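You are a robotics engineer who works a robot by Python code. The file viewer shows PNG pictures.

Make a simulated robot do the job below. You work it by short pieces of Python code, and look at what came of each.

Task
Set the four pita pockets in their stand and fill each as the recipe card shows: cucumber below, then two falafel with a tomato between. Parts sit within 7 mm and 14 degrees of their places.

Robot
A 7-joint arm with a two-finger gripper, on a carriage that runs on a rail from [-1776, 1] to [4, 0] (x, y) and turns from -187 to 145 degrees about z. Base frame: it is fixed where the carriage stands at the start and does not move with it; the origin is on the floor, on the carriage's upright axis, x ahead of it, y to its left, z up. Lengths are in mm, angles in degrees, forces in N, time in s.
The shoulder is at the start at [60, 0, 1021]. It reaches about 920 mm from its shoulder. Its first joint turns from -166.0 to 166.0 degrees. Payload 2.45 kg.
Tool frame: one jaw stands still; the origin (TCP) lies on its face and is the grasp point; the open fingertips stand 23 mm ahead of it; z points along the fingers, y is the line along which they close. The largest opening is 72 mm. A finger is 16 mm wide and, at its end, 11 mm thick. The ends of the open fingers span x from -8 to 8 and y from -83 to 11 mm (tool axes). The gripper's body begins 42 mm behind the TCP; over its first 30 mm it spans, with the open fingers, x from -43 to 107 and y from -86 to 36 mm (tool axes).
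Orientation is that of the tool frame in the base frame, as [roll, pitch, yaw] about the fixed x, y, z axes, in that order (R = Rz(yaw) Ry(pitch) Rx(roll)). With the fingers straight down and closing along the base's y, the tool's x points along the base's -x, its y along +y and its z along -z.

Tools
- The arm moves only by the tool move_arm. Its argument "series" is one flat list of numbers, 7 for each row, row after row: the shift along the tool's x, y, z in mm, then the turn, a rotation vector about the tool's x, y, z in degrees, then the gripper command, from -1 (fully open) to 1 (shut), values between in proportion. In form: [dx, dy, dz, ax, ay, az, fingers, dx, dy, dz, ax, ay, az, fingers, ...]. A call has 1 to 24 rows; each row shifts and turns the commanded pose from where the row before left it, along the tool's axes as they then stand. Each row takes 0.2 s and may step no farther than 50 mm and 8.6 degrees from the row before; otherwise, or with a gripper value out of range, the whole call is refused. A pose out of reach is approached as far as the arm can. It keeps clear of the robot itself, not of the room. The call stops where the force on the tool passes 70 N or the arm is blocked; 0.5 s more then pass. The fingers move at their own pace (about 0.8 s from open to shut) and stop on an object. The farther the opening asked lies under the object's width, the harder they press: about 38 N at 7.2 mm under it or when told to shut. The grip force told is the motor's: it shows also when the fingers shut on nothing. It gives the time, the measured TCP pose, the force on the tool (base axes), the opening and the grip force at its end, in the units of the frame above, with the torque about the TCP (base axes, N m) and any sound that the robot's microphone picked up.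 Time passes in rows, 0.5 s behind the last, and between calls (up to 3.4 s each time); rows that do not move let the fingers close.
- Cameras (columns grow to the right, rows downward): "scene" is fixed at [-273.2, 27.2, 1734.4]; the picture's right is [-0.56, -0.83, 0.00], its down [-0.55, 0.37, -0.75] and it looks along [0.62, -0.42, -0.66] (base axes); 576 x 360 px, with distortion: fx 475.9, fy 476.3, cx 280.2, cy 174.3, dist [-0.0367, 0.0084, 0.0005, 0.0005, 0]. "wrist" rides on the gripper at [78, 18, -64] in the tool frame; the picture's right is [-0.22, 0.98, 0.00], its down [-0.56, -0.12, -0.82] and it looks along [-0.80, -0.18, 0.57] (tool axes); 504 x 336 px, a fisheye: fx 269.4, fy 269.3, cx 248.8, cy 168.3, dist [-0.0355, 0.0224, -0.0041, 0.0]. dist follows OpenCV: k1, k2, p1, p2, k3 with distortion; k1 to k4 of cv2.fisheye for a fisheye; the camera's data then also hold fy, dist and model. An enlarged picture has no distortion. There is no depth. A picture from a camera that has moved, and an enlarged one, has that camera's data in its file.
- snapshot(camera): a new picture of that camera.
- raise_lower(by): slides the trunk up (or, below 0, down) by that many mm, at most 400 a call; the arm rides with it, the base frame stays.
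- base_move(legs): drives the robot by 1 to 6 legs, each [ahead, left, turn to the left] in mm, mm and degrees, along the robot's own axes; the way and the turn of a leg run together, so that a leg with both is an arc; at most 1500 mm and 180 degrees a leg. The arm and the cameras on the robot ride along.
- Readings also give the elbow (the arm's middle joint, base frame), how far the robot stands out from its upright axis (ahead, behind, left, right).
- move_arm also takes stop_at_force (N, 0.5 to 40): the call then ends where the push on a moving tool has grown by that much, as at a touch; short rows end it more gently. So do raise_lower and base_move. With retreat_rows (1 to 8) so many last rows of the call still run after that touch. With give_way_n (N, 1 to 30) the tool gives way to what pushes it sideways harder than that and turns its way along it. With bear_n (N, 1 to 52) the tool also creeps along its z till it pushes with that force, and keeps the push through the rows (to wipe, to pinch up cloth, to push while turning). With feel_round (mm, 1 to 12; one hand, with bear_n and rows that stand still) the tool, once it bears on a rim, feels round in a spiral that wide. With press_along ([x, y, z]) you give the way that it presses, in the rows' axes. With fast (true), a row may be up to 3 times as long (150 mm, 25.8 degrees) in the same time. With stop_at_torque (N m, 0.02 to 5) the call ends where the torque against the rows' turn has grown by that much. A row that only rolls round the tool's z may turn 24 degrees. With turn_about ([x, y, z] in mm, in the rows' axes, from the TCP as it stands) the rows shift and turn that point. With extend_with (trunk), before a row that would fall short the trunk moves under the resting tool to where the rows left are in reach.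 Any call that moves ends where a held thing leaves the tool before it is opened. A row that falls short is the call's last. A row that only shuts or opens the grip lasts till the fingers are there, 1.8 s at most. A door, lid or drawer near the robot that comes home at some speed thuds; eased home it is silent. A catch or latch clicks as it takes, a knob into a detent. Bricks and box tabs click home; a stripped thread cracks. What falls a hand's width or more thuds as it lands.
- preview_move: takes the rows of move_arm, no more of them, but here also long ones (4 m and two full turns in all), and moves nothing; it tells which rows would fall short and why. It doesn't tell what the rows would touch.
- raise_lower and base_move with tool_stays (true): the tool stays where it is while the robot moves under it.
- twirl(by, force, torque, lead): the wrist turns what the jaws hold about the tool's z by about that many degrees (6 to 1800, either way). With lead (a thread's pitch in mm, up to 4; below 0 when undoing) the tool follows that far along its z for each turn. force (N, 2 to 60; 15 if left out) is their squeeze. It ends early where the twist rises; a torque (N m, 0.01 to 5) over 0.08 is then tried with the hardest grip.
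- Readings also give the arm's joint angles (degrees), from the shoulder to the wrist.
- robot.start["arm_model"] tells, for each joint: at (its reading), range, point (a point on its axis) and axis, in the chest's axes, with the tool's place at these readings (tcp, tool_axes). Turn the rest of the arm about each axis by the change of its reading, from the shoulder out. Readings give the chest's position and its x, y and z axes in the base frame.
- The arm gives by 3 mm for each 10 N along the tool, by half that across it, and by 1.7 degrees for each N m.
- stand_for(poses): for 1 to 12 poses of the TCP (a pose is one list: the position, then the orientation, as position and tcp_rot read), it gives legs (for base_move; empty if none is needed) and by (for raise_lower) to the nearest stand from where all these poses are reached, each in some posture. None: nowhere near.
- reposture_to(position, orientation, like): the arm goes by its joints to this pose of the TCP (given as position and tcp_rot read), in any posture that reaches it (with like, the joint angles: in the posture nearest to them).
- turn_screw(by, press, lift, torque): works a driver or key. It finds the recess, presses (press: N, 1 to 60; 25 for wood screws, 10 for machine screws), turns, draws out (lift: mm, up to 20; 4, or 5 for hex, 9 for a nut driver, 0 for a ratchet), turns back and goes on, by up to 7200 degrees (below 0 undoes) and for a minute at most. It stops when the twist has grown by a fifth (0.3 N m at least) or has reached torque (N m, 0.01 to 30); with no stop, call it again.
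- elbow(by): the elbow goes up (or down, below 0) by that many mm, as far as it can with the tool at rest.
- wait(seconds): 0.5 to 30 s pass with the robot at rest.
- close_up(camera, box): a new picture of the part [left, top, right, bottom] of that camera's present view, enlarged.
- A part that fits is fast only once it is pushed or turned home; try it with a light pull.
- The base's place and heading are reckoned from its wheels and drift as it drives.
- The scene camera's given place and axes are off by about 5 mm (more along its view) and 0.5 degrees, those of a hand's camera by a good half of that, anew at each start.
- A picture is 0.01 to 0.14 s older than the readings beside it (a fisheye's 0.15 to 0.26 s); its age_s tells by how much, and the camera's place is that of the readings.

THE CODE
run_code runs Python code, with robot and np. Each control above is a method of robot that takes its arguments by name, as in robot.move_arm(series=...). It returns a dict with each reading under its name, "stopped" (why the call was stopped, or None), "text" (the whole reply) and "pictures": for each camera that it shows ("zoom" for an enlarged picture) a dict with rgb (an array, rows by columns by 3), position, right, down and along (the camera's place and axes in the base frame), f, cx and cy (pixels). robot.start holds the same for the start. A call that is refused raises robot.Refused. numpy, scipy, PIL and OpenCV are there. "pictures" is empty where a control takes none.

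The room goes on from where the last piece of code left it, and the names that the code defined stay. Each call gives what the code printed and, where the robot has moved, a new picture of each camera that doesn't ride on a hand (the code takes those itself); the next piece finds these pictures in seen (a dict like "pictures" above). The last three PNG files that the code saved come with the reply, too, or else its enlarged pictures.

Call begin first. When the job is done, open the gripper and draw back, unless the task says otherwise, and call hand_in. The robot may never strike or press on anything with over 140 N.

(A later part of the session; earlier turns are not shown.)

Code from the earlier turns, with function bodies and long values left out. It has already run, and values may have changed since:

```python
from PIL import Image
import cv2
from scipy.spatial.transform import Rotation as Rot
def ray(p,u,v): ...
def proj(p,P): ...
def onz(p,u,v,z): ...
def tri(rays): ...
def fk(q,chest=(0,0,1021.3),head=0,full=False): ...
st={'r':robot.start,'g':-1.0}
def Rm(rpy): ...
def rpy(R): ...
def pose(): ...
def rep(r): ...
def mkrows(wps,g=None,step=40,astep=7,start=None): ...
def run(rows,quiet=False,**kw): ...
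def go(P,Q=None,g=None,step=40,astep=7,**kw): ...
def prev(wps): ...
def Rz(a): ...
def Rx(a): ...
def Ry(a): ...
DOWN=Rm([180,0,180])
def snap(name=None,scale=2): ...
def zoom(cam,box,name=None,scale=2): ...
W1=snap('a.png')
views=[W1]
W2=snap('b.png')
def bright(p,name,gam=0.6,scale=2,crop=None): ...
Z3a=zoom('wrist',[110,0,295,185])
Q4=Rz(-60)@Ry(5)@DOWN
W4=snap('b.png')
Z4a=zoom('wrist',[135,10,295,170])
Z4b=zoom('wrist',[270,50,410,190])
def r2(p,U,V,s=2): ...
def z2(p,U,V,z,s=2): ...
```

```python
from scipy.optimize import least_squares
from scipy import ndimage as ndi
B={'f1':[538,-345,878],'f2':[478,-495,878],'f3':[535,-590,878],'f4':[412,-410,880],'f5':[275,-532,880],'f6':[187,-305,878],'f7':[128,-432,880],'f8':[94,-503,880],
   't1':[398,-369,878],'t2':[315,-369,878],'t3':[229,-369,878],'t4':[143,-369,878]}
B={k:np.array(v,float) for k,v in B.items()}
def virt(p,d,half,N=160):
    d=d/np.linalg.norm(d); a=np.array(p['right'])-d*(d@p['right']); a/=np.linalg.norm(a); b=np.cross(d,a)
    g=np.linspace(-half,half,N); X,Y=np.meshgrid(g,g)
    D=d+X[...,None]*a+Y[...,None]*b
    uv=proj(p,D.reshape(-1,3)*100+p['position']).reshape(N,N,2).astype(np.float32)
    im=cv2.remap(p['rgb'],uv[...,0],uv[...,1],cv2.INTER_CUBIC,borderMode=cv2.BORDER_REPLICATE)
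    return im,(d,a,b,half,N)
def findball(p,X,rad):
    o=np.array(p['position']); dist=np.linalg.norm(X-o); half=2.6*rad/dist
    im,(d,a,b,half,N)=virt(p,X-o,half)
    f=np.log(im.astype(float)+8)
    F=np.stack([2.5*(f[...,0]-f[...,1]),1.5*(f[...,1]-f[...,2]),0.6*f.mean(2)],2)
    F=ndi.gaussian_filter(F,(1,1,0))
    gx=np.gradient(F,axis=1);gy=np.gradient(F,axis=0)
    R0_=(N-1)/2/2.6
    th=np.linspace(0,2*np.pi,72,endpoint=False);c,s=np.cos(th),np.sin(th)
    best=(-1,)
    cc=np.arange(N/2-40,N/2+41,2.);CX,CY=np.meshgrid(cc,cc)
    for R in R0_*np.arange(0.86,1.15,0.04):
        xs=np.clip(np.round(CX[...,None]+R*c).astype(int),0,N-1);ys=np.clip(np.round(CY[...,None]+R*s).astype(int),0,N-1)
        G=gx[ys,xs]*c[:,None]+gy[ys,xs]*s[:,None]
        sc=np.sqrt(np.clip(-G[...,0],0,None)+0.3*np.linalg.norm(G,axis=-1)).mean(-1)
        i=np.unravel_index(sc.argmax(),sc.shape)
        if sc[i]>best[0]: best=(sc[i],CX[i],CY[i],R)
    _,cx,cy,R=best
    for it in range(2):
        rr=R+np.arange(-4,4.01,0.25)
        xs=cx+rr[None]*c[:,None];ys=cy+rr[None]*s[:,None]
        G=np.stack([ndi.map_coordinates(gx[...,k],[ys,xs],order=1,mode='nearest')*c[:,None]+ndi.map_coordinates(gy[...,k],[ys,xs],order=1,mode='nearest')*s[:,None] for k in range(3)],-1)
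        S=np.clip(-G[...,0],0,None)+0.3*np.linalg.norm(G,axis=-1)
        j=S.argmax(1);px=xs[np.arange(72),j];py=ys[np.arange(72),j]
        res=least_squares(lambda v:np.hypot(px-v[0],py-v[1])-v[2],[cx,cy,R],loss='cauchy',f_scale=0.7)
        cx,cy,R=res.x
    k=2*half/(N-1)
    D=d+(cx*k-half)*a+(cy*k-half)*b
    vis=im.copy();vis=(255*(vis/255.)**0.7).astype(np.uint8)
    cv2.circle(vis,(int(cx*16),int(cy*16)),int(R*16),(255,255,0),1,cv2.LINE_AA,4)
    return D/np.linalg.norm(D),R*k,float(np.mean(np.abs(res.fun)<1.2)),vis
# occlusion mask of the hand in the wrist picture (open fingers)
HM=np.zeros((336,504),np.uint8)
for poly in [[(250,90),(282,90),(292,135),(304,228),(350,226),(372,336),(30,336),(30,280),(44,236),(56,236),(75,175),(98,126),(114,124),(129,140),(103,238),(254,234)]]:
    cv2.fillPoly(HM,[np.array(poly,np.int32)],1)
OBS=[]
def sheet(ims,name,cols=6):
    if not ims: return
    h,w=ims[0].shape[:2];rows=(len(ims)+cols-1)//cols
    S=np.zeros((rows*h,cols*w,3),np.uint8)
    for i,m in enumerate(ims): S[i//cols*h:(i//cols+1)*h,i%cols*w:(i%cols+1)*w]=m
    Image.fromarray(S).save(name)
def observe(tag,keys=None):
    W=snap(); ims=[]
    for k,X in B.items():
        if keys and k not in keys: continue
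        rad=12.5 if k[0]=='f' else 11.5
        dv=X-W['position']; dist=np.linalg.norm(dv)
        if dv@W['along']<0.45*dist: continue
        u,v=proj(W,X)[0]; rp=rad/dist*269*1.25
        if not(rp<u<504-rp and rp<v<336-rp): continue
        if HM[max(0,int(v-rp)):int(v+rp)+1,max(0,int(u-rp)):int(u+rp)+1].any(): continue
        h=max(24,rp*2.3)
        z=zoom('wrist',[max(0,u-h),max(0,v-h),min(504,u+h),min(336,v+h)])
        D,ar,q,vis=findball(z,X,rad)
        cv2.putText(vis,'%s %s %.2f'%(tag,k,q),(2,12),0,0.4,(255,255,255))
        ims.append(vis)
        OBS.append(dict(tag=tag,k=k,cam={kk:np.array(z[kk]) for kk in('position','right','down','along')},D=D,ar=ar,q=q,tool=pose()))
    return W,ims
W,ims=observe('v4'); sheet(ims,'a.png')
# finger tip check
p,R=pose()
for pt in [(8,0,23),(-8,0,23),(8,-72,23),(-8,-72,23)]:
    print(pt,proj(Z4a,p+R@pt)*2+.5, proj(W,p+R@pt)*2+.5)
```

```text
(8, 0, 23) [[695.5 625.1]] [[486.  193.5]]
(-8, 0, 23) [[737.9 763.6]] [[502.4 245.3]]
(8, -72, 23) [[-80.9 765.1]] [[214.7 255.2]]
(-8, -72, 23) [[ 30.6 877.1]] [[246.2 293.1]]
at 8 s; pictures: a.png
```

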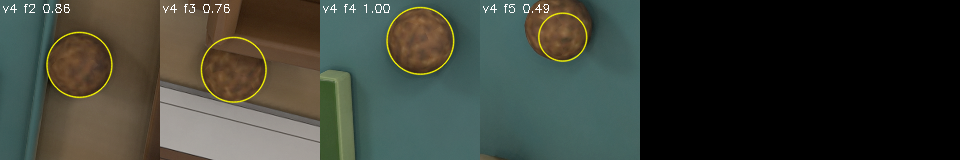

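```python
for k,uv in dict(t4=(699,46),t3=(709,161),t2=(710,264),t1=(708,349),f4=(665,367),f6=(785,106),f7=(601,33),f8=(482,5),f5=(497,248)).items():
    B[k]=z2(W1,*uv,882); print(k,B[k])
for k,uv in dict(f1=(675,211),f2=(437,163),f3=(343,257),f4=(565,47),t1=(628,21)).items():
    X=z2(W2,*uv,880); print(k,X)
    if k in('f1','f2','f3'): B[k]=X
OBS=[]
W,ims=observe('v4'); allims=ims
Q5=Rz(-90)@Ry(10)@DOWN
print(prev([([400,-380,1080],Q5)]))
r=go([400,-380,1080],Q5)
W5,ims=observe('v5'); allims+=ims
r=go([230,-380,1080],Q5)
W6,ims=observe('v6'); allims+=ims
sheet(allims,'a.png'); bright(W5,'b.png',0.8)
```

```text
t4 [ 146.8 -364.4  882. ]
t3 [ 228.8 -364.8  882. ]
t2 [ 311.2 -366.9  882. ]
t1 [ 392.7 -367.9  882. ]
f4 [ 405.9 -406.2  882. ]
f6 [ 192.1 -304.1  882. ]
f7 [ 132.  -427.9  882. ]
f8 [ 100.4 -498.4  882. ]
f5 [ 274.2 -525.5  882. ]
f1 [ 543.6 -342.4  880. ]
f2 [ 478.6 -496.4  880. ]
f3 [ 537.6 -589.6  880. ]
f4 [ 416.6 -401.5  880. ]
t1 [ 405.2 -362.2  880. ]
every row is in reach
t 9.4 pos [401.1, -377.7, 1078.8] rot [179.9, -9.9, 90.0] F [0.6, 0.4, 0.0] M [-0.03, 0.02, 0.0] w 72.1 gf 0.1 q [-90.4, -44.5, -110.7, 87.4, -61.8, 96.4, 42.5] elb [99.4, -292.2, 1300.0] stop None
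t 10.8 pos [228.6, -383.5, 1080.3] rot [179.9, -9.9, 90.1] F [-0.7, -0.1, -0.2] M [-0.02, -0.01, 0.02] w 72.1 gf 0.1 q [-59.7, -37.4, -101.4, 105.9, -56.8, 90.0, 31.4] elb [-34.5, -236.0, 1338.8] stop None
at 11 s; pictures: scene, a.png, b.png
```

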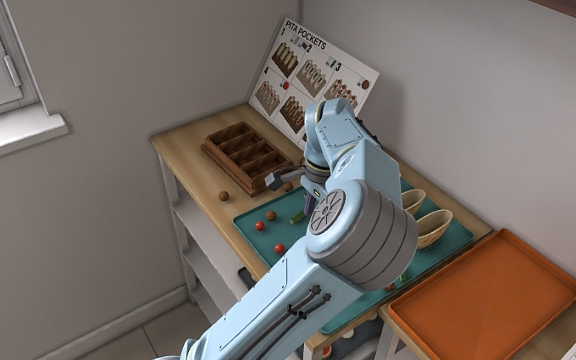

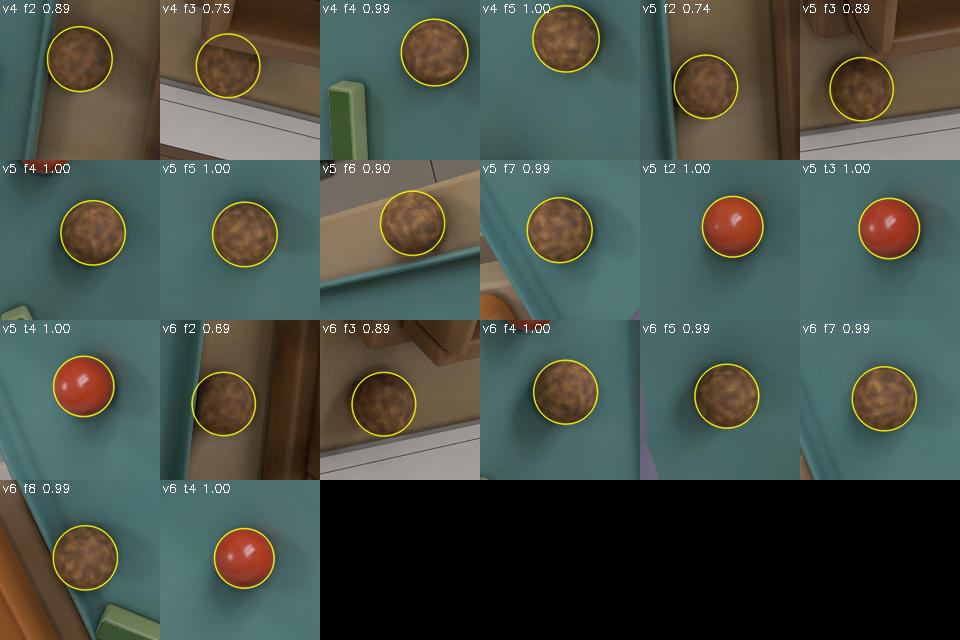

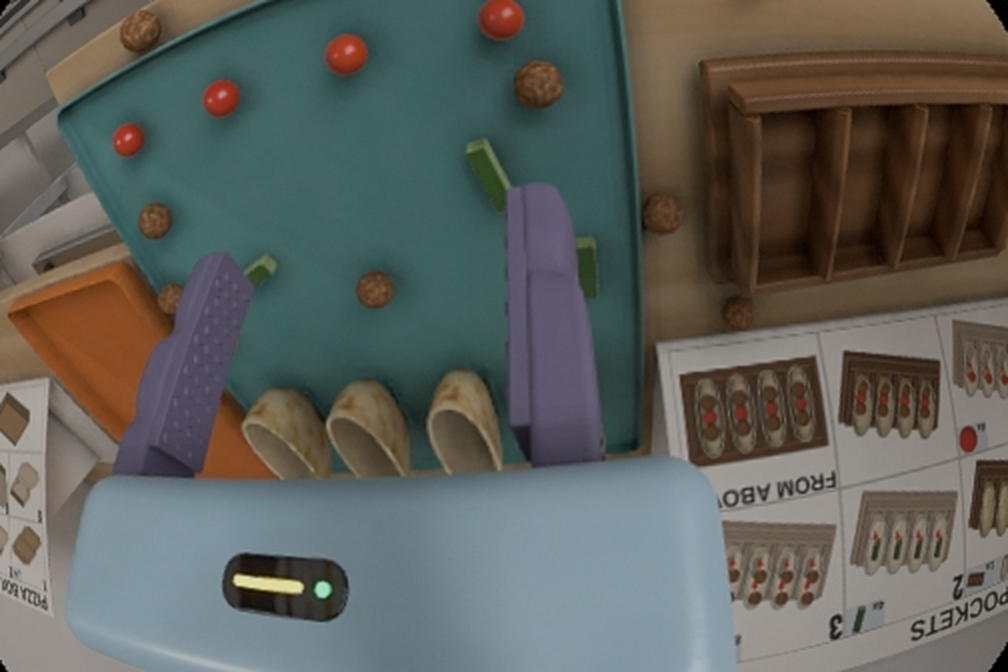

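```python
allims=[]
plan=[('v7',[330,-450,1050],Rz(-135)@Ry(0)@DOWN),('v8',[420,-430,1060],Rz(-180)@Ry(10)@DOWN),('v9',[520,-450,1060],Rz(-180)@Ry(20)@DOWN)]
for tag,P,Q in plan:
    t=prev([(P,Q)]); print(t)
    if 'every row' not in t: break
    r=go(P,Q)
    W,ims=observe(tag); allims+=ims; globals()['W'+tag[1:]]=W
sheet(allims,'a.png'); bright(W,'b.png',0.8)
```

```text
every row is in reach
t 12.6 pos [330.5, -449.5, 1050.6] rot [-179.6, 0.0, 45.0] F [-1.0, 0.1, 0.8] M [0.02, 0.01, 0.02] w 72.1 gf 0.0 q [-84.3, -40.4, -120.2, 91.8, -60.5, 82.8, 82.8] elb [67.1, -277.4, 1316.6] stop None
every row is in reach
t 14.4 pos [419.2, -429.3, 1059.5] rot [179.8, -9.8, -0.3] F [-0.3, 0.5, 0.3] M [-0.01, 0.01, 0.04] w 72.1 gf 0.1 q [-93.9, -40.4, -124.0, 87.7, -50.5, 72.6, 133.6] elb [109.7, -279.9, 1316.2] stop None
every row is in reach
t 15.5 pos [520.6, -450.0, 1060.3] rot [-180.0, -20.1, 0.0] F [0.1, 0.4, 0.2] M [-0.01, 0.03, 0.02] w 72.1 gf 0.0 q [-103.7, -49.4, -123.7, 72.3, -50.8, 70.1, 135.2] elb [165.7, -305.2, 1268.2] stop None
at 15 s; pictures: scene, a.png, b.png
```

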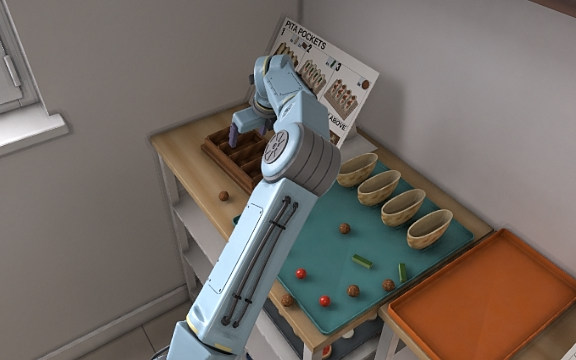

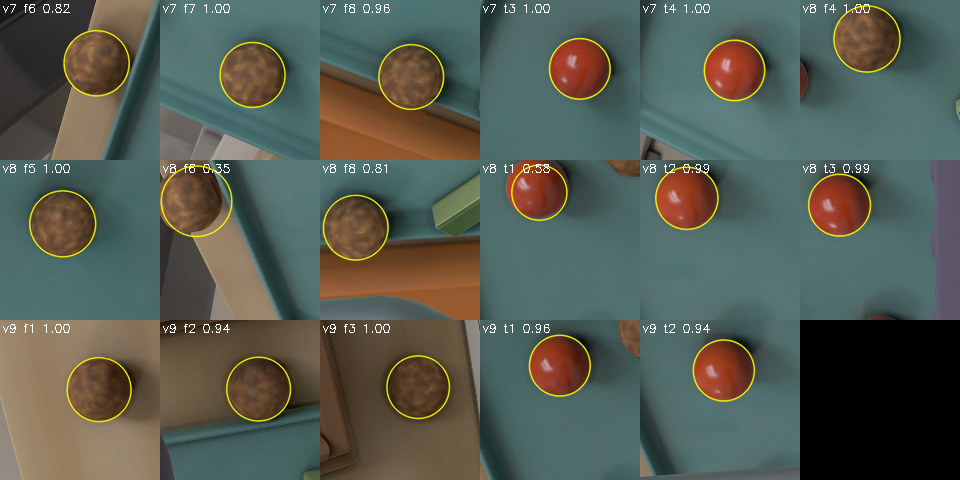

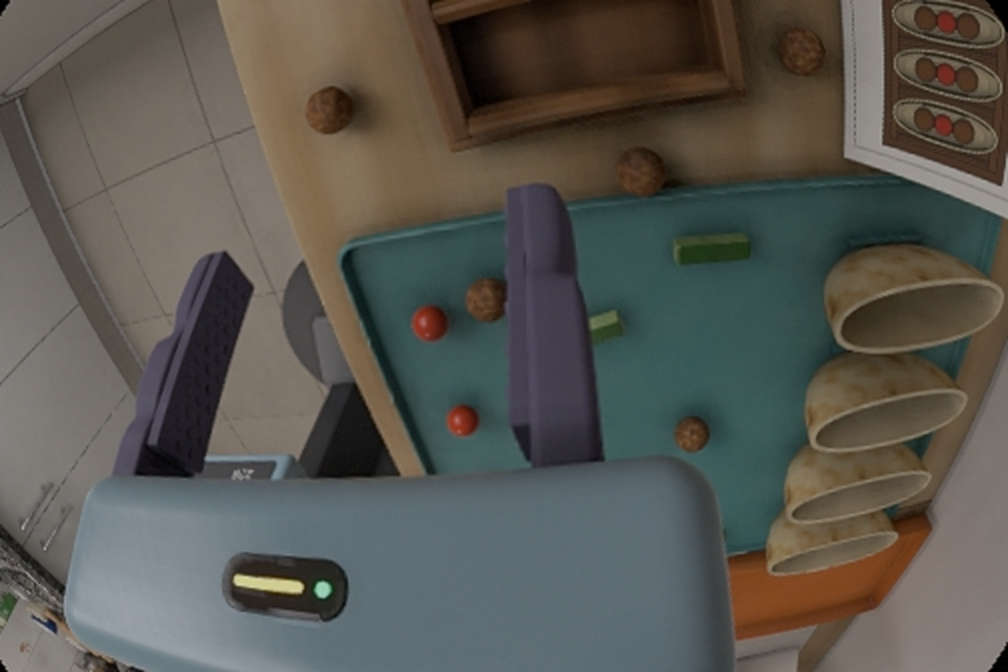

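```python
CAL=np.zeros(6)
def camM(c): return np.stack([c['right'],c['down'],c['along']],1)
def fixcam(p,cal=None):
    cal=CAL if cal is None else cal
    M=camM(p); M2=M@Rot.from_rotvec(np.radians(cal[3:6])).as_matrix()
    q=dict(p); q['position']=np.array(p['position'])+M@cal[:3]; q['right'],q['down'],q['along']=M2[:,0],M2[:,1],M2[:,2]
    return q
def bundle(obs,verbose=True,viewsig=None):
    keys=sorted({o['k'] for o in obs}); tags=sorted({o['tag'] for o in obs})
    x0=np.concatenate([CAL,[13,12]]+[B[k] for k in keys]+([np.zeros(6*len(tags))] if viewsig else []))
    def f(x,ret=False):
        res=[];cal=x[:6];dR=Rot.from_rotvec(np.radians(cal[3:6])).as_matrix();out=[]
        nb=8+3*len(keys)
        for o in obs:
            i=keys.index(o['k']);X=x[8+3*i:11+3*i]
            M=camM(o['cam']);dc=M.T@o['D'];pos=o['cam']['position']+M@cal[:3];M2=M@dR
            if viewsig:
                j=tags.index(o['tag']);v=x[nb+6*j:nb+6*j+6];pos=pos+v[:3];M2=Rot.from_rotvec(np.radians(v[3:])).as_matrix()@M2
            c=M2.T@(X-pos);dist=np.linalg.norm(c)
            e=(c/dist-dc)*dist
            rad=x[6] if o['k'][0]=='f' else x[7]
            er=(o['ar']*dist-rad)
            res+=list(e/0.4)+[er/0.2];out.append((o['tag'],o['k'],np.round(np.linalg.norm(e),1),np.round(er,2)))
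        res+=list(cal[:3]/4)+list(cal[3:]/0.5)
        if viewsig: res+=list((x[nb:].reshape(-1,6)/np.repeat(viewsig,3)).ravel())
        return out if ret else np.array(res)
    s=least_squares(f,x0,loss='soft_l1')
    if verbose:
        print('cal',np.round(s.x[:6],2).tolist(),'rad',np.round(s.x[6:8],2).tolist())
        out=f(s.x,True)
        for t in tags: print(t,[(k,float(e),float(er)) for tt,k,e,er in out if tt==t])
        if viewsig: print(np.round(s.x[8+3*len(keys):].reshape(-1,6),2).tolist())
    return s.x[:6],{k:s.x[8+3*i:11+3*i] for i,k in enumerate(keys)}
good=[o for o in OBS if o['q']>0.8]
cal,Bn=bundle(good)
for k in Bn: print(k,Bn[k])
```

```text
cal [-1.1, 4.41, -12.86, -1.98, 1.16, -1.66] rad [13.28, 11.36]
v4 [('f2', 3.0, 0.87), ('f4', 1.0, 0.5), ('f5', 5.0, 0.07)]
v5 [('f3', 2.1, -0.05), ('f4', 8.5, 0.31), ('f5', 8.2, -0.18), ('f6', 0.3, -0.09), ('f7', 0.2, -0.02), ('t2', 0.2, -0.23), ('t3', 0.6, 0.0), ('t4', 0.4, 0.02)]
v6 [('f3', 9.2, -0.03), ('f4', 0.4, 0.28), ('f5', 2.7, -0.18), ('f7', 2.8, -0.19), ('f8', 0.1, -0.32), ('t4', 2.0, -0.09)]
v7 [('f6', 0.3, 0.1), ('f7', 0.5, -0.02), ('f8', 4.0, -0.26), ('t3', 0.4, 0.01), ('t4', 0.7, 0.03)]
v8 [('f4', 2.3, 0.66), ('f5', 1.0, 0.02), ('f8', 12.3, -0.26), ('t2', 9.9, 0.1), ('t3', 14.1, 0.26)]
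v9 [('f1', 0.0, -0.0), ('f2', 2.2, 0.6), ('f3', 0.9, -0.44), ('t1', 0.0, -0.0), ('t2', 11.7, -0.09)]
f1 [ 536.  -348.3  886.6]
f2 [ 474.4 -509.1  877.8]
f3 [ 541.7 -597.2  894.6]
f4 [ 414.8 -403.1  885. ]
f5 [ 282.4 -524.1  897.7]
f6 [ 192.6 -309.5  891.6]
f7 [ 134.2 -437.   900. ]
f8 [ 108.2 -503.4  904.8]
t1 [ 396.1 -375.6  895.7]
t2 [ 318.3 -368.4  901.3]
t3 [ 231.9 -371.4  894.9]
t4 [ 146.6 -372.5  896.1]
at 15 s; pictures: none, as the robot has not moved
```

```python
r=robot.wait(seconds=1.0); st['r']=r; rep(r)
W,ims=observe('v9b')
for o in OBS:
    if o['tag'] in('v9','v9b'):
        print(o['tag'],o['k'],o['cam']['position'],np.round(o['cam']['along'],4).tolist(),np.round(camM(o['cam']).T@o['D'],4).tolist(), onz(dict(o['cam'],f=1,cx=0,cy=0),*((camM(o['cam']).T@o['D'])[:2]/(camM(o['cam']).T@o['D'])[2]),885))
```

```text
t 16.5 pos [520.4, -449.7, 1060.5] rot [180.0, -20.3, 0.1] F [0.1, 0.1, -0.6] M [0.01, -0.01, 0.0] w 72.1 gf 0.0 q [-103.7, -49.4, -123.7, 72.4, -50.8, 70.0, 135.2] elb [168.4, -304.8, 1271.0] stop None
v9 f1 [ 572.3 -467.9 1147.3] [-0.5518, 0.1775, -0.8149] [-0.3003, -0.4039, 0.8642] [ 546.7 -354.   885. ]
v9 f2 [ 572.3 -467.9 1147.3] [-0.5518, 0.1775, -0.8149] [0.2611, -0.2986, 0.918] [ 483.5 -503.9  885. ]
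v9 f3 [ 572.3 -467.9 1147.3] [-0.5518, 0.1775, -0.8149] [0.5153, -0.4833, 0.7078] [ 541.8 -596.2  885. ]
v9 t1 [ 572.3 -467.9 1147.3] [-0.5518, 0.1775, -0.8149] [-0.123, -0.023, 0.9922] [ 409.6 -373.2  885. ]
v9 t2 [ 572.3 -467.9 1147.3] [-0.5518, 0.1775, -0.8149] [-0.0628, 0.1563, 0.9857] [ 328.9 -373.3  885. ]
v9b f1 [ 572.1 -467.5 1147.5] [-0.5516, 0.1766, -0.8153] [-0.3002, -0.4018, 0.8652] [ 545.8 -353.6  885. ]
v9b f2 [ 572.1 -467.5 1147.5] [-0.5516, 0.1766, -0.8153] [0.2594, -0.2965, 0.9192] [ 482.8 -503.1  885. ]
v9b f3 [ 572.1 -467.5 1147.5] [-0.5516, 0.1766, -0.8153] [0.5123, -0.4817, 0.711] [ 541.1 -594.8  885. ]
v9b t1 [ 572.1 -467.5 1147.5] [-0.5516, 0.1766, -0.8153] [-0.124, -0.0205, 0.9922] [ 408.5 -372.5  885. ]
v9b t2 [ 572.1 -467.5 1147.5] [-0.5516, 0.1766, -0.8153] [-0.0638, 0.1594, 0.9852] [ 327.2 -372.5  885. ]
at 16 s; pictures: scene, 121_zoom.png, 122_zoom.png, 123_zoom.png
```

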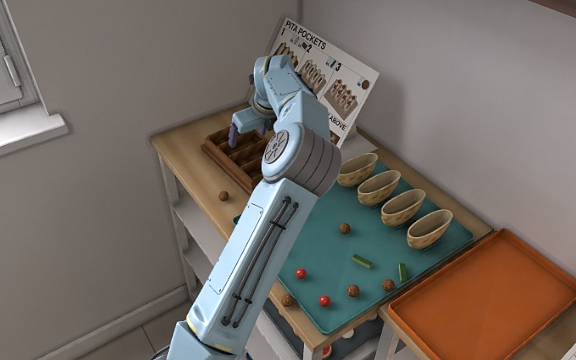

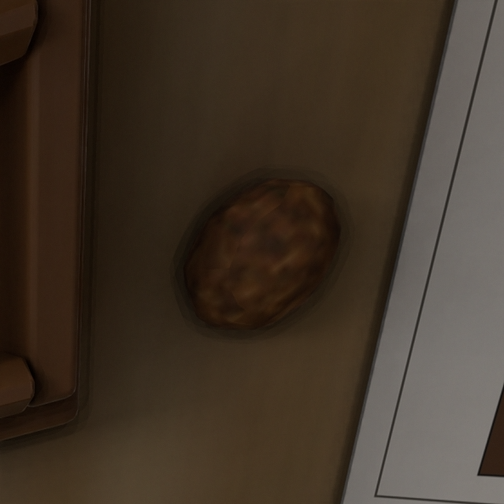

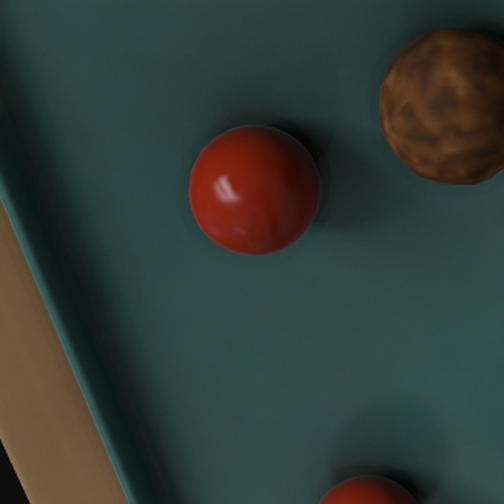

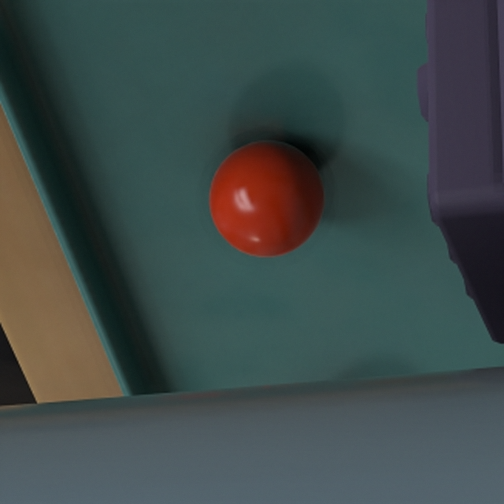

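```python
def settle(s=0.8):
    r=robot.wait(seconds=s); st['r']=r; return r
OBS=[o for o in OBS if o['tag']=='v9b']
B['t1']=np.array([400,-368,885.]);B['t2']=np.array([319,-368,885.]);B['t3']=np.array([234,-368,885.]);B['t4']=np.array([150,-368,885.]);B['f4']=np.array([413,-405,885.]);B['f6']=np.array([195,-306,883.])
allims=[];WV={}
plan=[('a',[420,-430,1060],Rz(-180)@Ry(10)@DOWN),('b',[330,-450,1050],Rz(-135)@DOWN),('c',[400,-360,1060],Rz(-90)@Ry(10)@DOWN),('d',[230,-360,1060],Rz(-90)@Ry(10)@DOWN),
      ('e',[230,-400,1060],Rz(-45)@Ry(10)@DOWN),('f',[130,-450,1080],Ry(15)@DOWN),('g',[330,-450,1060],Ry(10)@DOWN)]
for tag,P,Q in plan:
    t=prev([(P,Q)])
    if 'every row' not in t: print(t);break
    r=go(P,Q,quiet=True); rep(settle())
    W,ims=observe(tag); allims+=ims; WV[tag]=W
sheet(allims,'a.png',8)
good=[o for o in OBS if o['q']>0.8]
cal,Bn=bundle(good)
for k in Bn: print(k,Bn[k])
```

```text
t 18.3 pos [421.9, -429.9, 1059.9] rot [180.0, -10.0, 0.3] F [0.3, 0.4, -0.6] M [-0.01, 0.01, 0.02] w 72.1 gf 0.0 q [-93.8, -40.8, -123.6, 87.1, -50.6, 73.1, 132.8] elb [109.9, -278.7, 1313.0] stop None
t 20.9 pos [328.2, -449.1, 1050.6] rot [179.9, 0.2, 44.7] F [0.4, -0.1, 0.0] M [0.0, 0.01, 0.0] w 72.1 gf 0.1 q [-84.0, -40.1, -120.4, 92.2, -60.2, 81.9, 83.1] elb [64.2, -280.3, 1317.2] stop None
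t 23.4 pos [399.5, -362.1, 1058.8] rot [179.7, -10.2, 90.1] F [1.0, 0.7, -0.5] M [0.02, 0.01, -0.02] w 72.1 gf 0.1 q [-89.6, -44.6, -110.1, 92.4, -60.2, 91.3, 46.9] elb [93.3, -298.5, 1301.7] stop None
t 25.7 pos [230.8, -358.8, 1061.3] rot [-179.6, -9.9, 90.0] F [1.1, 0.9, 0.0] M [0.01, 0.03, -0.03] w 72.1 gf 0.0 q [-59.0, -36.9, -100.4, 111.3, -55.5, 85.4, 36.1] elb [-35.5, -234.5, 1339.8] stop None
t 28.1 pos [229.2, -400.0, 1060.3] rot [179.5, -10.1, 134.7] F [0.1, 0.3, -0.5] M [0.02, 0.0, 0.0] w 72.1 gf 0.1 q [-64.7, -42.0, -102.3, 104.0, -69.1, 96.9, -9.9] elb [-26.5, -265.5, 1318.0] stop None
t 30.8 pos [131.2, -451.5, 1079.4] rot [-179.8, -14.9, -179.9] F [-1.1, -0.7, -0.5] M [0.0, 0.03, -0.03] w 72.1 gf 0.0 q [-55.2, -39.4, -103.6, 102.4, -80.8, 100.8, -66.7] elb [-59.5, -238.2, 1328.4] stop None
t 33.0 pos [328.7, -447.9, 1058.1] rot [-179.8, -10.0, -180.0] F [-0.1, -0.3, 0.0] M [0.02, 0.0, -0.01] w 72.1 gf 0.2 q [-84.6, -48.0, -109.0, 88.1, -82.8, 104.9, -52.6] elb [65.2, -306.6, 1282.7] stop None
cal [-2.71, 4.51, -2.28, -0.01, -0.0, -0.35] rad [13.27, 11.44]
a [('f4', 0.3, 0.07), ('f5', 0.2, 0.01), ('f6', 0.1, 0.14), ('f8', 0.2, -0.03), ('t1', 0.6, -0.0), ('t2', 0.6, 0.04), ('t3', 0.4, -0.06)]
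b [('f6', 0.2, 0.18), ('f7', 0.1, 0.03), ('f8', 0.5, -0.02), ('t3', 0.1, -0.01), ('t4', 0.1, -0.04)]
c [('f3', 0.5, -0.04), ('f4', 0.7, 0.02), ('f5', 0.6, -0.02), ('f7', 0.5, 0.04), ('t1', 0.6, 0.06), ('t2', 0.6, 0.08), ('t3', 0.5, -0.0), ('t4', 0.5, -0.02)]
d [('f3', 0.3, -0.05), ('f4', 0.3, 0.03), ('f5', 0.1, 0.0), ('f7', 0.4, 0.07), ('f8', 0.2, 0.05), ('t1', 0.2, 0.06), ('t2', 0.1, 0.07), ('t3', 0.3, 0.05), ('t4', 0.3, 0.07)]
e [('f1', 0.3, -0.02), ('f4', 1.0, -0.02), ('f5', 0.8, 0.0), ('f8', 0.8, 0.02), ('t1', 1.0, -0.03), ('t2', 1.2, 0.05)]
f [('f4', 0.4, 0.02), ('f5', 0.3, 0.07), ('f6', 0.2, 0.01), ('f7', 0.1, -0.04), ('f8', 0.5, 0.04), ('t1', 0.7, -0.15), ('t2', 0.5, -0.04), ('t3', 0.1, -0.03), ('t4', 0.2, 0.01)]
g [('f1', 0.4, -0.11), ('f3', 0.5, -0.12), ('f4', 0.5, 0.0), ('t1', 0.4, -0.04)]
v9b [('f1', 0.0, -0.17), ('f2', 0.0, -0.0), ('f3', 0.4, -0.18), ('t1', 0.9, -0.07), ('t2', 1.2, -0.01)]
f1 [ 542.6 -345.4  879.4]
f2 [ 477.8 -501.3  878.8]
f3 [ 538.8 -596.6  879.1]
f4 [ 412.9 -405.4  883.6]
f5 [ 279.7 -528.6  883.9]
f6 [ 193.9 -303.9  879.8]
f7 [ 133.6 -431.   883.9]
f8 [ 102.5 -502.6  884.1]
t1 [ 400.6 -365.9  881.8]
t2 [ 316.2 -366.2  881.7]
t3 [ 231.7 -366.2  882.3]
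t4 [ 147.6 -366.5  882.4]
at 33 s; pictures: scene, a.png
```

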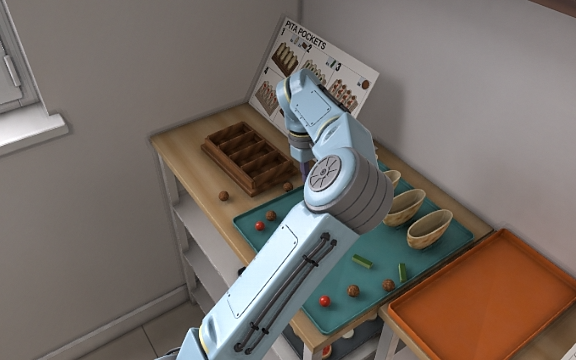

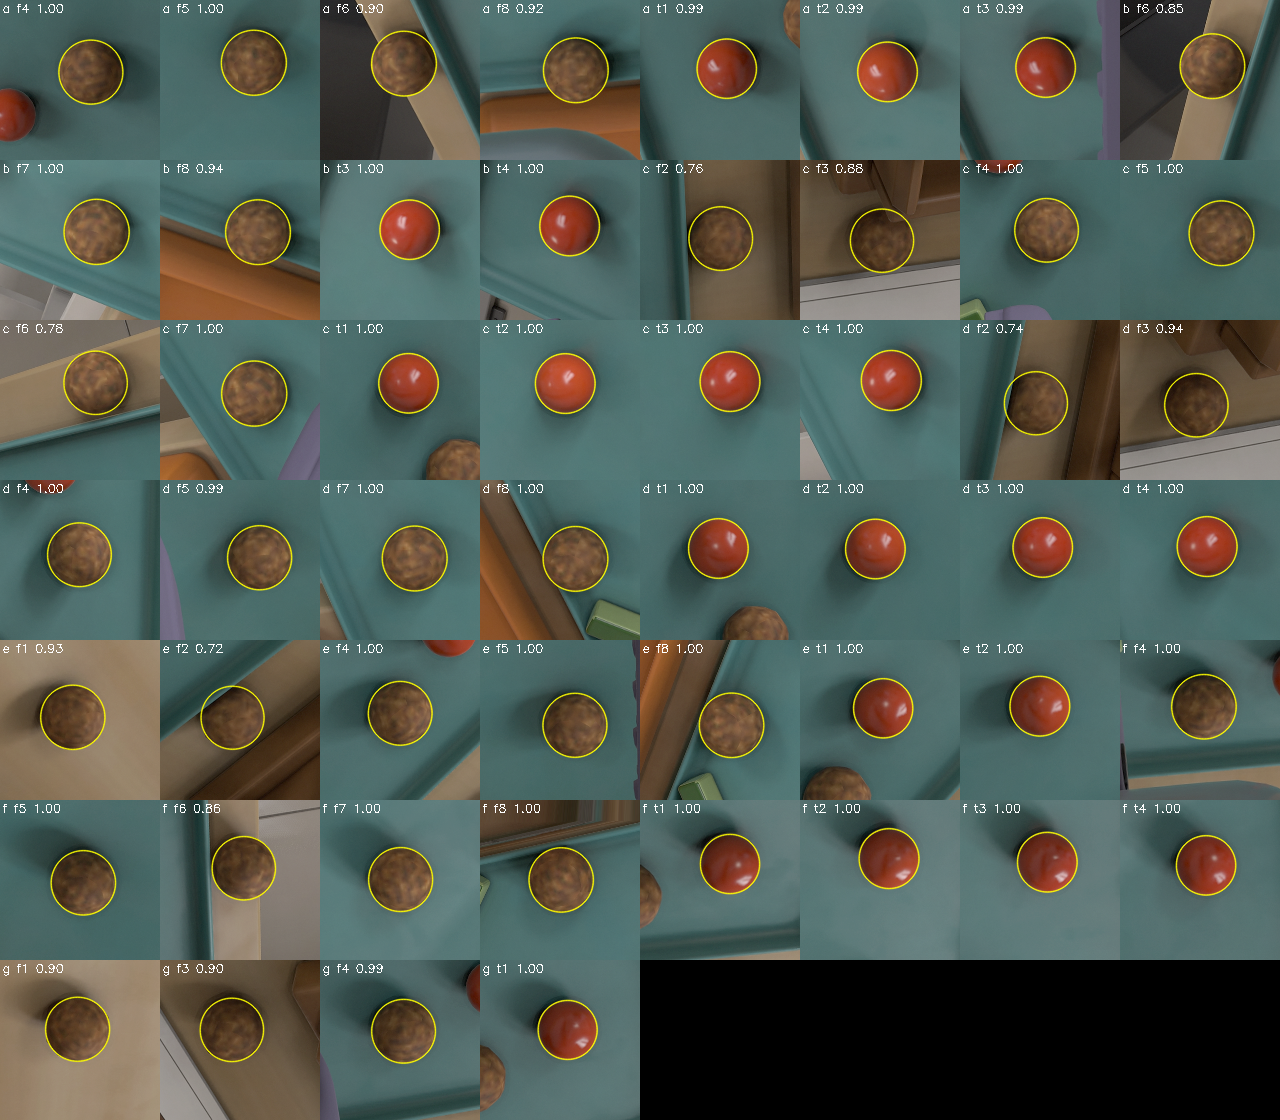

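```python
CAL=cal.copy(); B.update(Bn)
def czoom(box): return fixcam(zoom('wrist',box))
def draw(p,curves,name,gam=0.65,scale=2,cols=None):
    a=(255*(p['rgb']/255.)**gam).astype(np.uint8); h,w=a.shape[:2]
    a=cv2.resize(a,(w*scale,h*scale),interpolation=cv2.INTER_CUBIC)
    for i,c in enumerate(curves):
        c=np.atleast_2d(np.array(c,float))
        if ((c-p['position'])@p['along']).min()<5: continue
        uv=(proj(p,c)+.5)*scale-.5
        col=(255,255,0) if cols is None else cols[i]
        if len(uv)==1: cv2.drawMarker(a,tuple(int(round(x)) for x in uv[0]),col,cv2.MARKER_CROSS,10,1)
        else: cv2.polylines(a,[np.clip(np.round(uv*16),-1e6,1e6).astype(np.int32)],False,col,1,cv2.LINE_AA,4)
    if name: Image.fromarray(a).save(name)
    return a
def fingers(w=72):
    p,R=pose()
    return [np.array([(8,y,-30),(8,y,23),(-8,y,23),(-8,y,-30)])@R.T+p for y in(0,-w)]
Zf=czoom([60,40,300,280]); draw(Zf,fingers(),'a.png')
ZP1=czoom([20,40,150,170]); bright(ZP1,'b.png',0.7)
bright(WV['g'],'c.png',0.8)
```

```text
at 33 s; pictures: a.png, b.png, c.png
```

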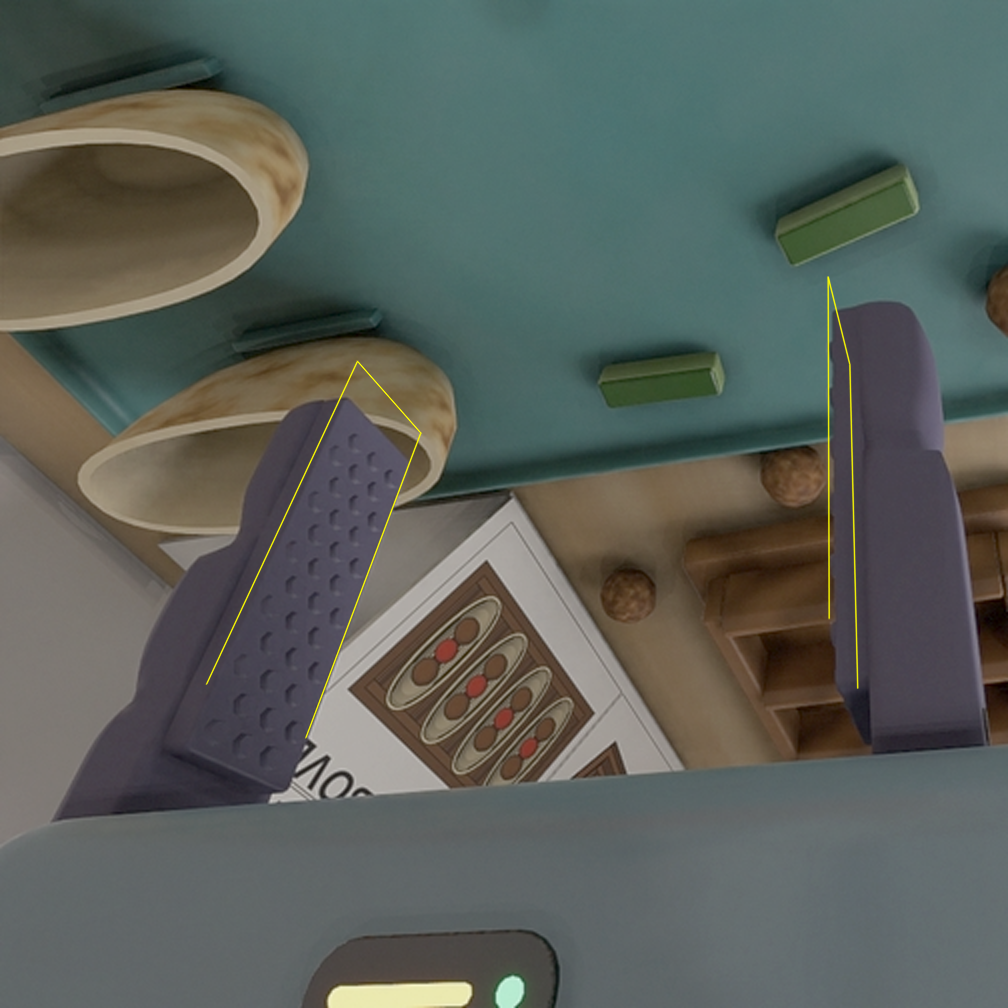

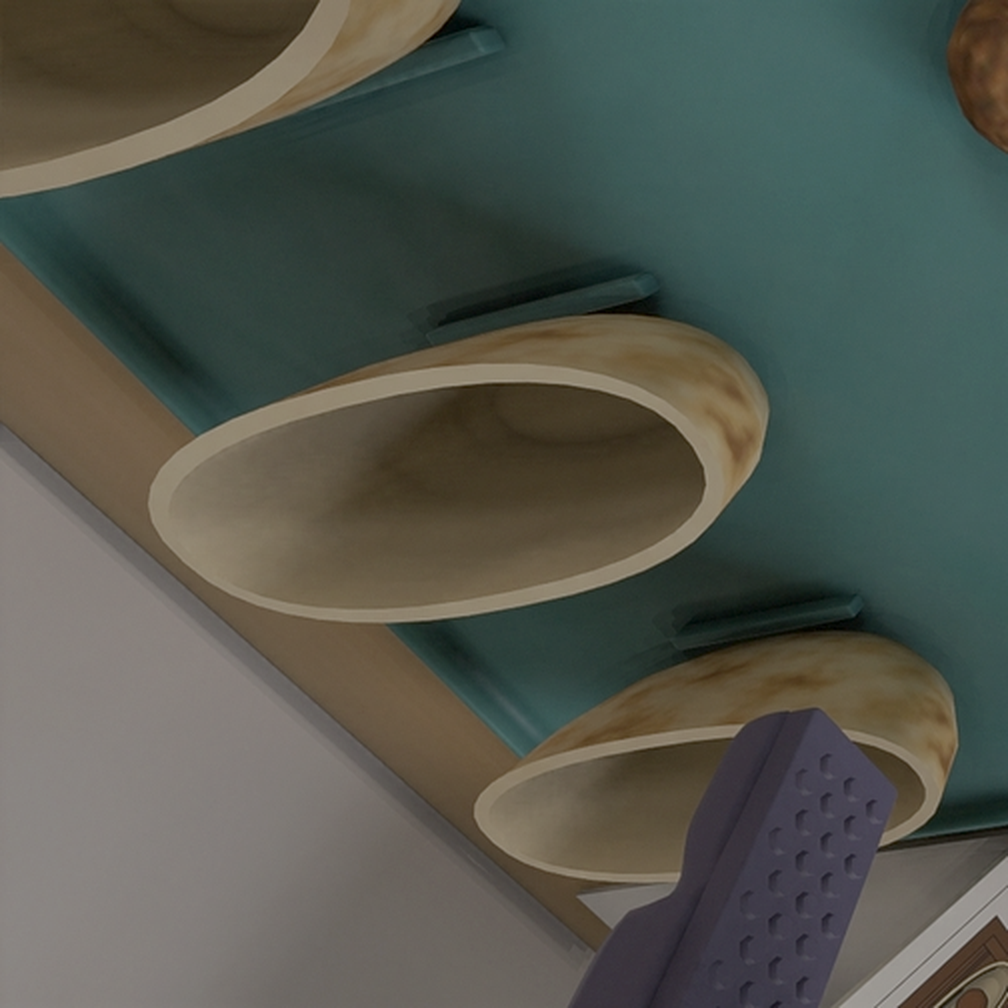

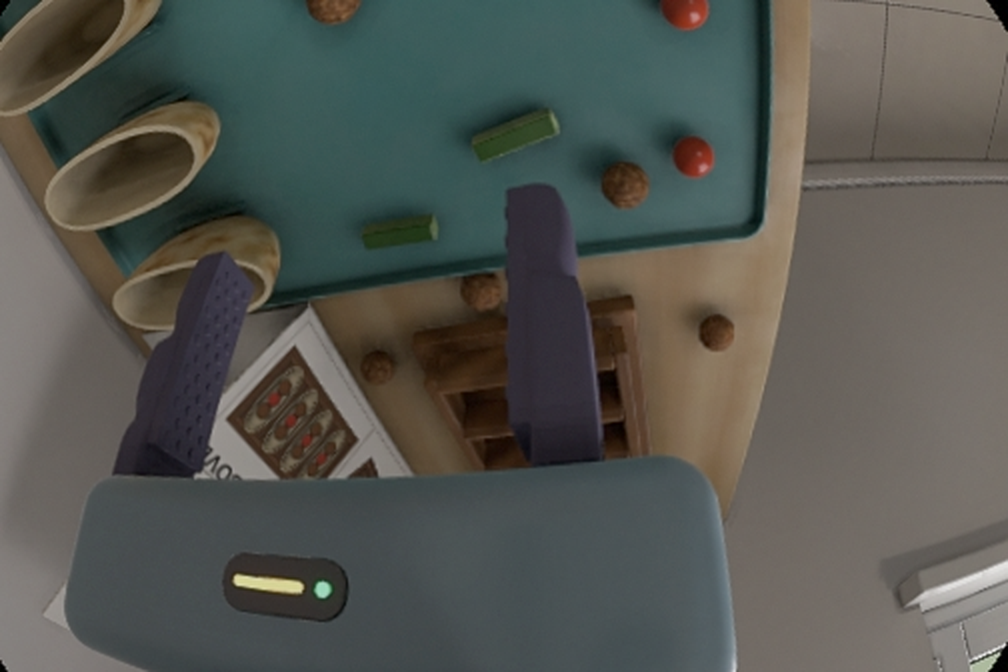

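```python
r=go([280,-440,980],DOWN)
r=go([280,-440,910],DOWN,g=0.6,step=20); rep(settle())
r=go([280,-440,880],DOWN,step=2,stop_at_force=4)
print(r['text'])
rep(settle())
```

```text
t 34.1 pos [279.1, -440.9, 980.9] rot [179.9, -0.2, -179.8] F [0.1, 0.2, -0.8] M [0.02, 0.03, 0.02] w 72.1 gf 0.0 q [-70.5, -56.2, -101.4, 104.2, -83.8, 86.8, -39.4] elb [-19.9, -336.6, 1237.9] stop None
t 35.3 pos [283.1, -438.6, 911.1] rot [179.9, -0.3, 179.9] F [0.5, 0.4, -0.4] M [-0.01, 0.01, 0.03] w 13.8 gf 0.1 q [-72.6, -61.8, -106.7, 107.5, -88.8, 80.2, -31.7] elb [-15.2, -356.9, 1201.1] stop None
t 36.1 pos [282.9, -438.8, 911.6] rot [180.0, -0.3, 179.9] F [-0.5, -0.8, 0.8] M [-0.04, -0.01, 0.02] w 13.8 gf 0.0 q [-72.6, -61.8, -106.6, 107.5, -88.8, 80.2, -31.8] elb [-8.7, -359.6, 1205.5] stop None
t 39.5 pos [279.5, -440.2, 887.8] rot [-179.9, 0.0, 179.9] F [-0.5, 0.2, -0.1] M [-0.02, -0.01, 0.03] w 13.8 gf 0.0 q [-72.8, -63.8, -108.5, 108.2, -90.8, 77.7, -29.7] elb [-16.1, -363.5, 1188.9] stop stopped in row 14: the force on the tool changed by as much as was asked; the commanded pose now lies on the row's line, as far along as the tool got
time: 39.5
position: [279.5, -440.2, 887.8]
tcp_rot: [-179.9, 0.0, 179.9]
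wrist_force: [-0.5, 0.2, -0.1]
moment: [-0.02, -0.01, 0.03]
width: 13.8
grasp_force: 0.0
joint angles: [-72.8, -63.8, -108.5, 108.2, -90.8, 77.7, -29.7]
elbow: [-16.1, -363.5, 1188.9]
joints allow a turn about the tool's z of: [200.0, -140.0]
trunk travel left (down, up): [-503.0, 87.0]
robot x, y, heading: [0.0, -0.2, 0.0]
stands out: [340.0, 1986.0, 219.0, 519.0]
chest position: [0.2, -0.3, 1020.9]
chest axes: [[1.0, 0.0, 0.0], [0.0, 1.0, 0.0], [0.0, 0.0, 1.0]]
stopped in row 14: the force on the tool changed by as much as was asked; the commanded pose now lies on the row's line, as far along as the tool got
t 40.3 pos [279.5, -440.2, 887.8] rot [-179.9, 0.0, 179.9] F [0.1, -0.3, 0.2] M [0.01, 0.03, 0.01] w 13.8 gf 0.1 q [-72.7, -63.8, -108.5, 108.2, -90.8, 77.7, -29.7] elb [-15.0, -362.4, 1191.4] stop None
at 40 s; pictures: scene
```

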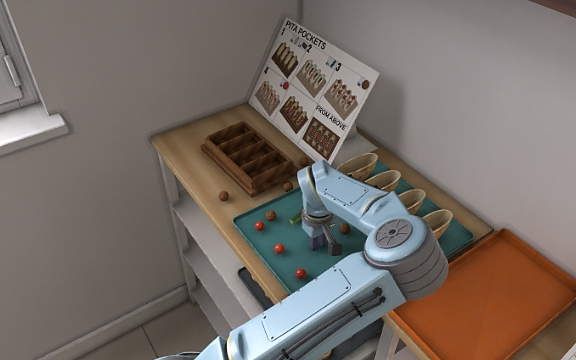

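```python
st['cmd']=pose()
def run(rows,quiet=False,**kw):
    for i in range(0,len(rows),24):
        ch=rows[i:i+24]
        r=robot.move_arm(series=[float(x) for row in ch for x in row],**kw)
        st['r']=r; st['g']=ch[-1][6]
        p,R=st['cmd']
        for row in ch:
            p=p+R@np.array(row[:3]); R=R@Rot.from_rotvec(np.radians(row[3:6])).as_matrix()
        st['cmd']=(p,R)
        if r['stopped'] or 'short' in r['text']:
            st['cmd']=pose(); print('!!',r['text'].split('\n')[-1] if not r['stopped'] else r['stopped']); break
    if not quiet or r['stopped']: rep(r)
    return r
def go(P,Q=None,g=None,step=40,astep=7,**kw): return run(mkrows([(P,Q)],g,step,astep,start=st['cmd']),**kw)
def path(wps,g=None,step=40,astep=7,**kw): return run(mkrows(wps,g,step,astep,start=st['cmd']),**kw)
def prev(wps):
    rows=mkrows(wps,step=400,astep=60,start=st['cmd'])
    return robot.preview_move(series=[float(x) for row in rows for x in row])['text']
def bundle2(obs):
    keys=sorted({o['k'] for o in obs})
    x0=np.concatenate([CAL,[13.2,11.4]]+[B[k] for k in keys])
    def f(x,ret=False):
        res=[];cal=x[:6];dR=Rot.from_rotvec(np.radians(cal[3:6])).as_matrix();out=[]
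        for o in obs:
            i=keys.index(o['k']);X=x[8+3*i:11+3*i]
            M=camM(o['cam']);dc=M.T@o['D'];pos=o['cam']['position']+M@cal[:3];M2=M@dR
            c=M2.T@(X-pos);dist=np.linalg.norm(c);e=(c/dist-dc)*dist
            rad=x[6] if o['k'][0]=='f' else x[7]
            res+=list(e/0.4)+[(o['ar']*dist-rad)/0.2];out.append(np.linalg.norm(e))
        for i,k in enumerate(keys):
            if k[0]=='t': res.append((x[10+3*i]-864.5-x[7])/0.3)
            if k in('f4','f5','f7','f8'): res.append((x[10+3*i]-864.5-x[6])/0.3)
        res+=list(cal[:3]/3)+list(cal[3:]/0.4)
        return np.array(out) if ret else np.array(res)
    s=least_squares(f,x0,loss='soft_l1')
    e=f(s.x,True);print(np.round(s.x[:8],2).tolist(),'rms',np.sqrt((e**2).mean()),e.max())
    return s.x[:6],{k:s.x[8+3*i:11+3*i] for i,k in enumerate(keys)}
good=[o for o in OBS if o['q']>0.7]
CAL,Bn=bundle2(good);B.update(Bn)
for k in B: print(k,B[k])
r=go([280,-440,1000],DOWN,g=-1)
Q=Ry(25)@DOWN
print(prev([([330,-600,1080],Q)]))
r=go([330,-600,1080],Q); rep(settle())
WA=fixcam(snap('a.png'))
Zf=czoom([60,40,300,280]); draw(Zf,fingers(),'b.png')
```

```text
[-2.67, 0.41, 1.11, -0.02, 0.02, -0.38, 13.31, 11.47] rms 0.6346151876355118 1.6908000837118329
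f1 [ 543.7 -344.8  872.8]
f2 [ 478.6 -501.5  872.5]
f3 [ 540.  -597.4  872.5]
f4 [ 413.  -405.2  877.7]
f5 [ 279.6 -528.9  877.8]
f6 [ 193.1 -303.4  873.6]
f7 [ 132.8 -431.2  877.9]
f8 [ 101.8 -503.   878. ]
t1 [ 400.6 -365.6  875.9]
t2 [ 316.1 -365.9  875.9]
t3 [ 231.2 -366.1  876.1]
t4 [ 146.8 -366.5  876.1]
t 41.4 pos [278.5, -442.2, 1000.0] rot [179.9, 0.5, -179.6] F [-0.5, 0.4, -0.2] M [0.02, -0.01, -0.01] w 72.1 gf 0.1 q [-69.8, -53.8, -101.1, 103.2, -80.8, 86.7, -41.5] elb [-18.2, -324.4, 1257.0] stop None
every row is in reach
t 43.1 pos [330.5, -600.9, 1080.0] rot [-179.9, -24.8, -179.9] F [-0.4, -1.0, 1.4] M [-0.02, -0.04, -0.03] w 72.1 gf 0.1 q [-113.7, -62.4, -147.5, 25.2, -105.2, 142.2, -113.6] elb [230.2, -334.9, 1177.4] stop None
t 43.9 pos [330.8, -601.0, 1079.7] rot [-179.9, -24.9, -179.9] F [0.0, 0.1, 0.5] M [0.02, 0.01, -0.03] w 72.1 gf 0.0 q [-113.7, -62.4, -147.4, 25.4, -105.2, 142.1, -113.4] elb [228.5, -333.8, 1179.3] stop None
at 44 s; pictures: scene, a.png, b.png
```

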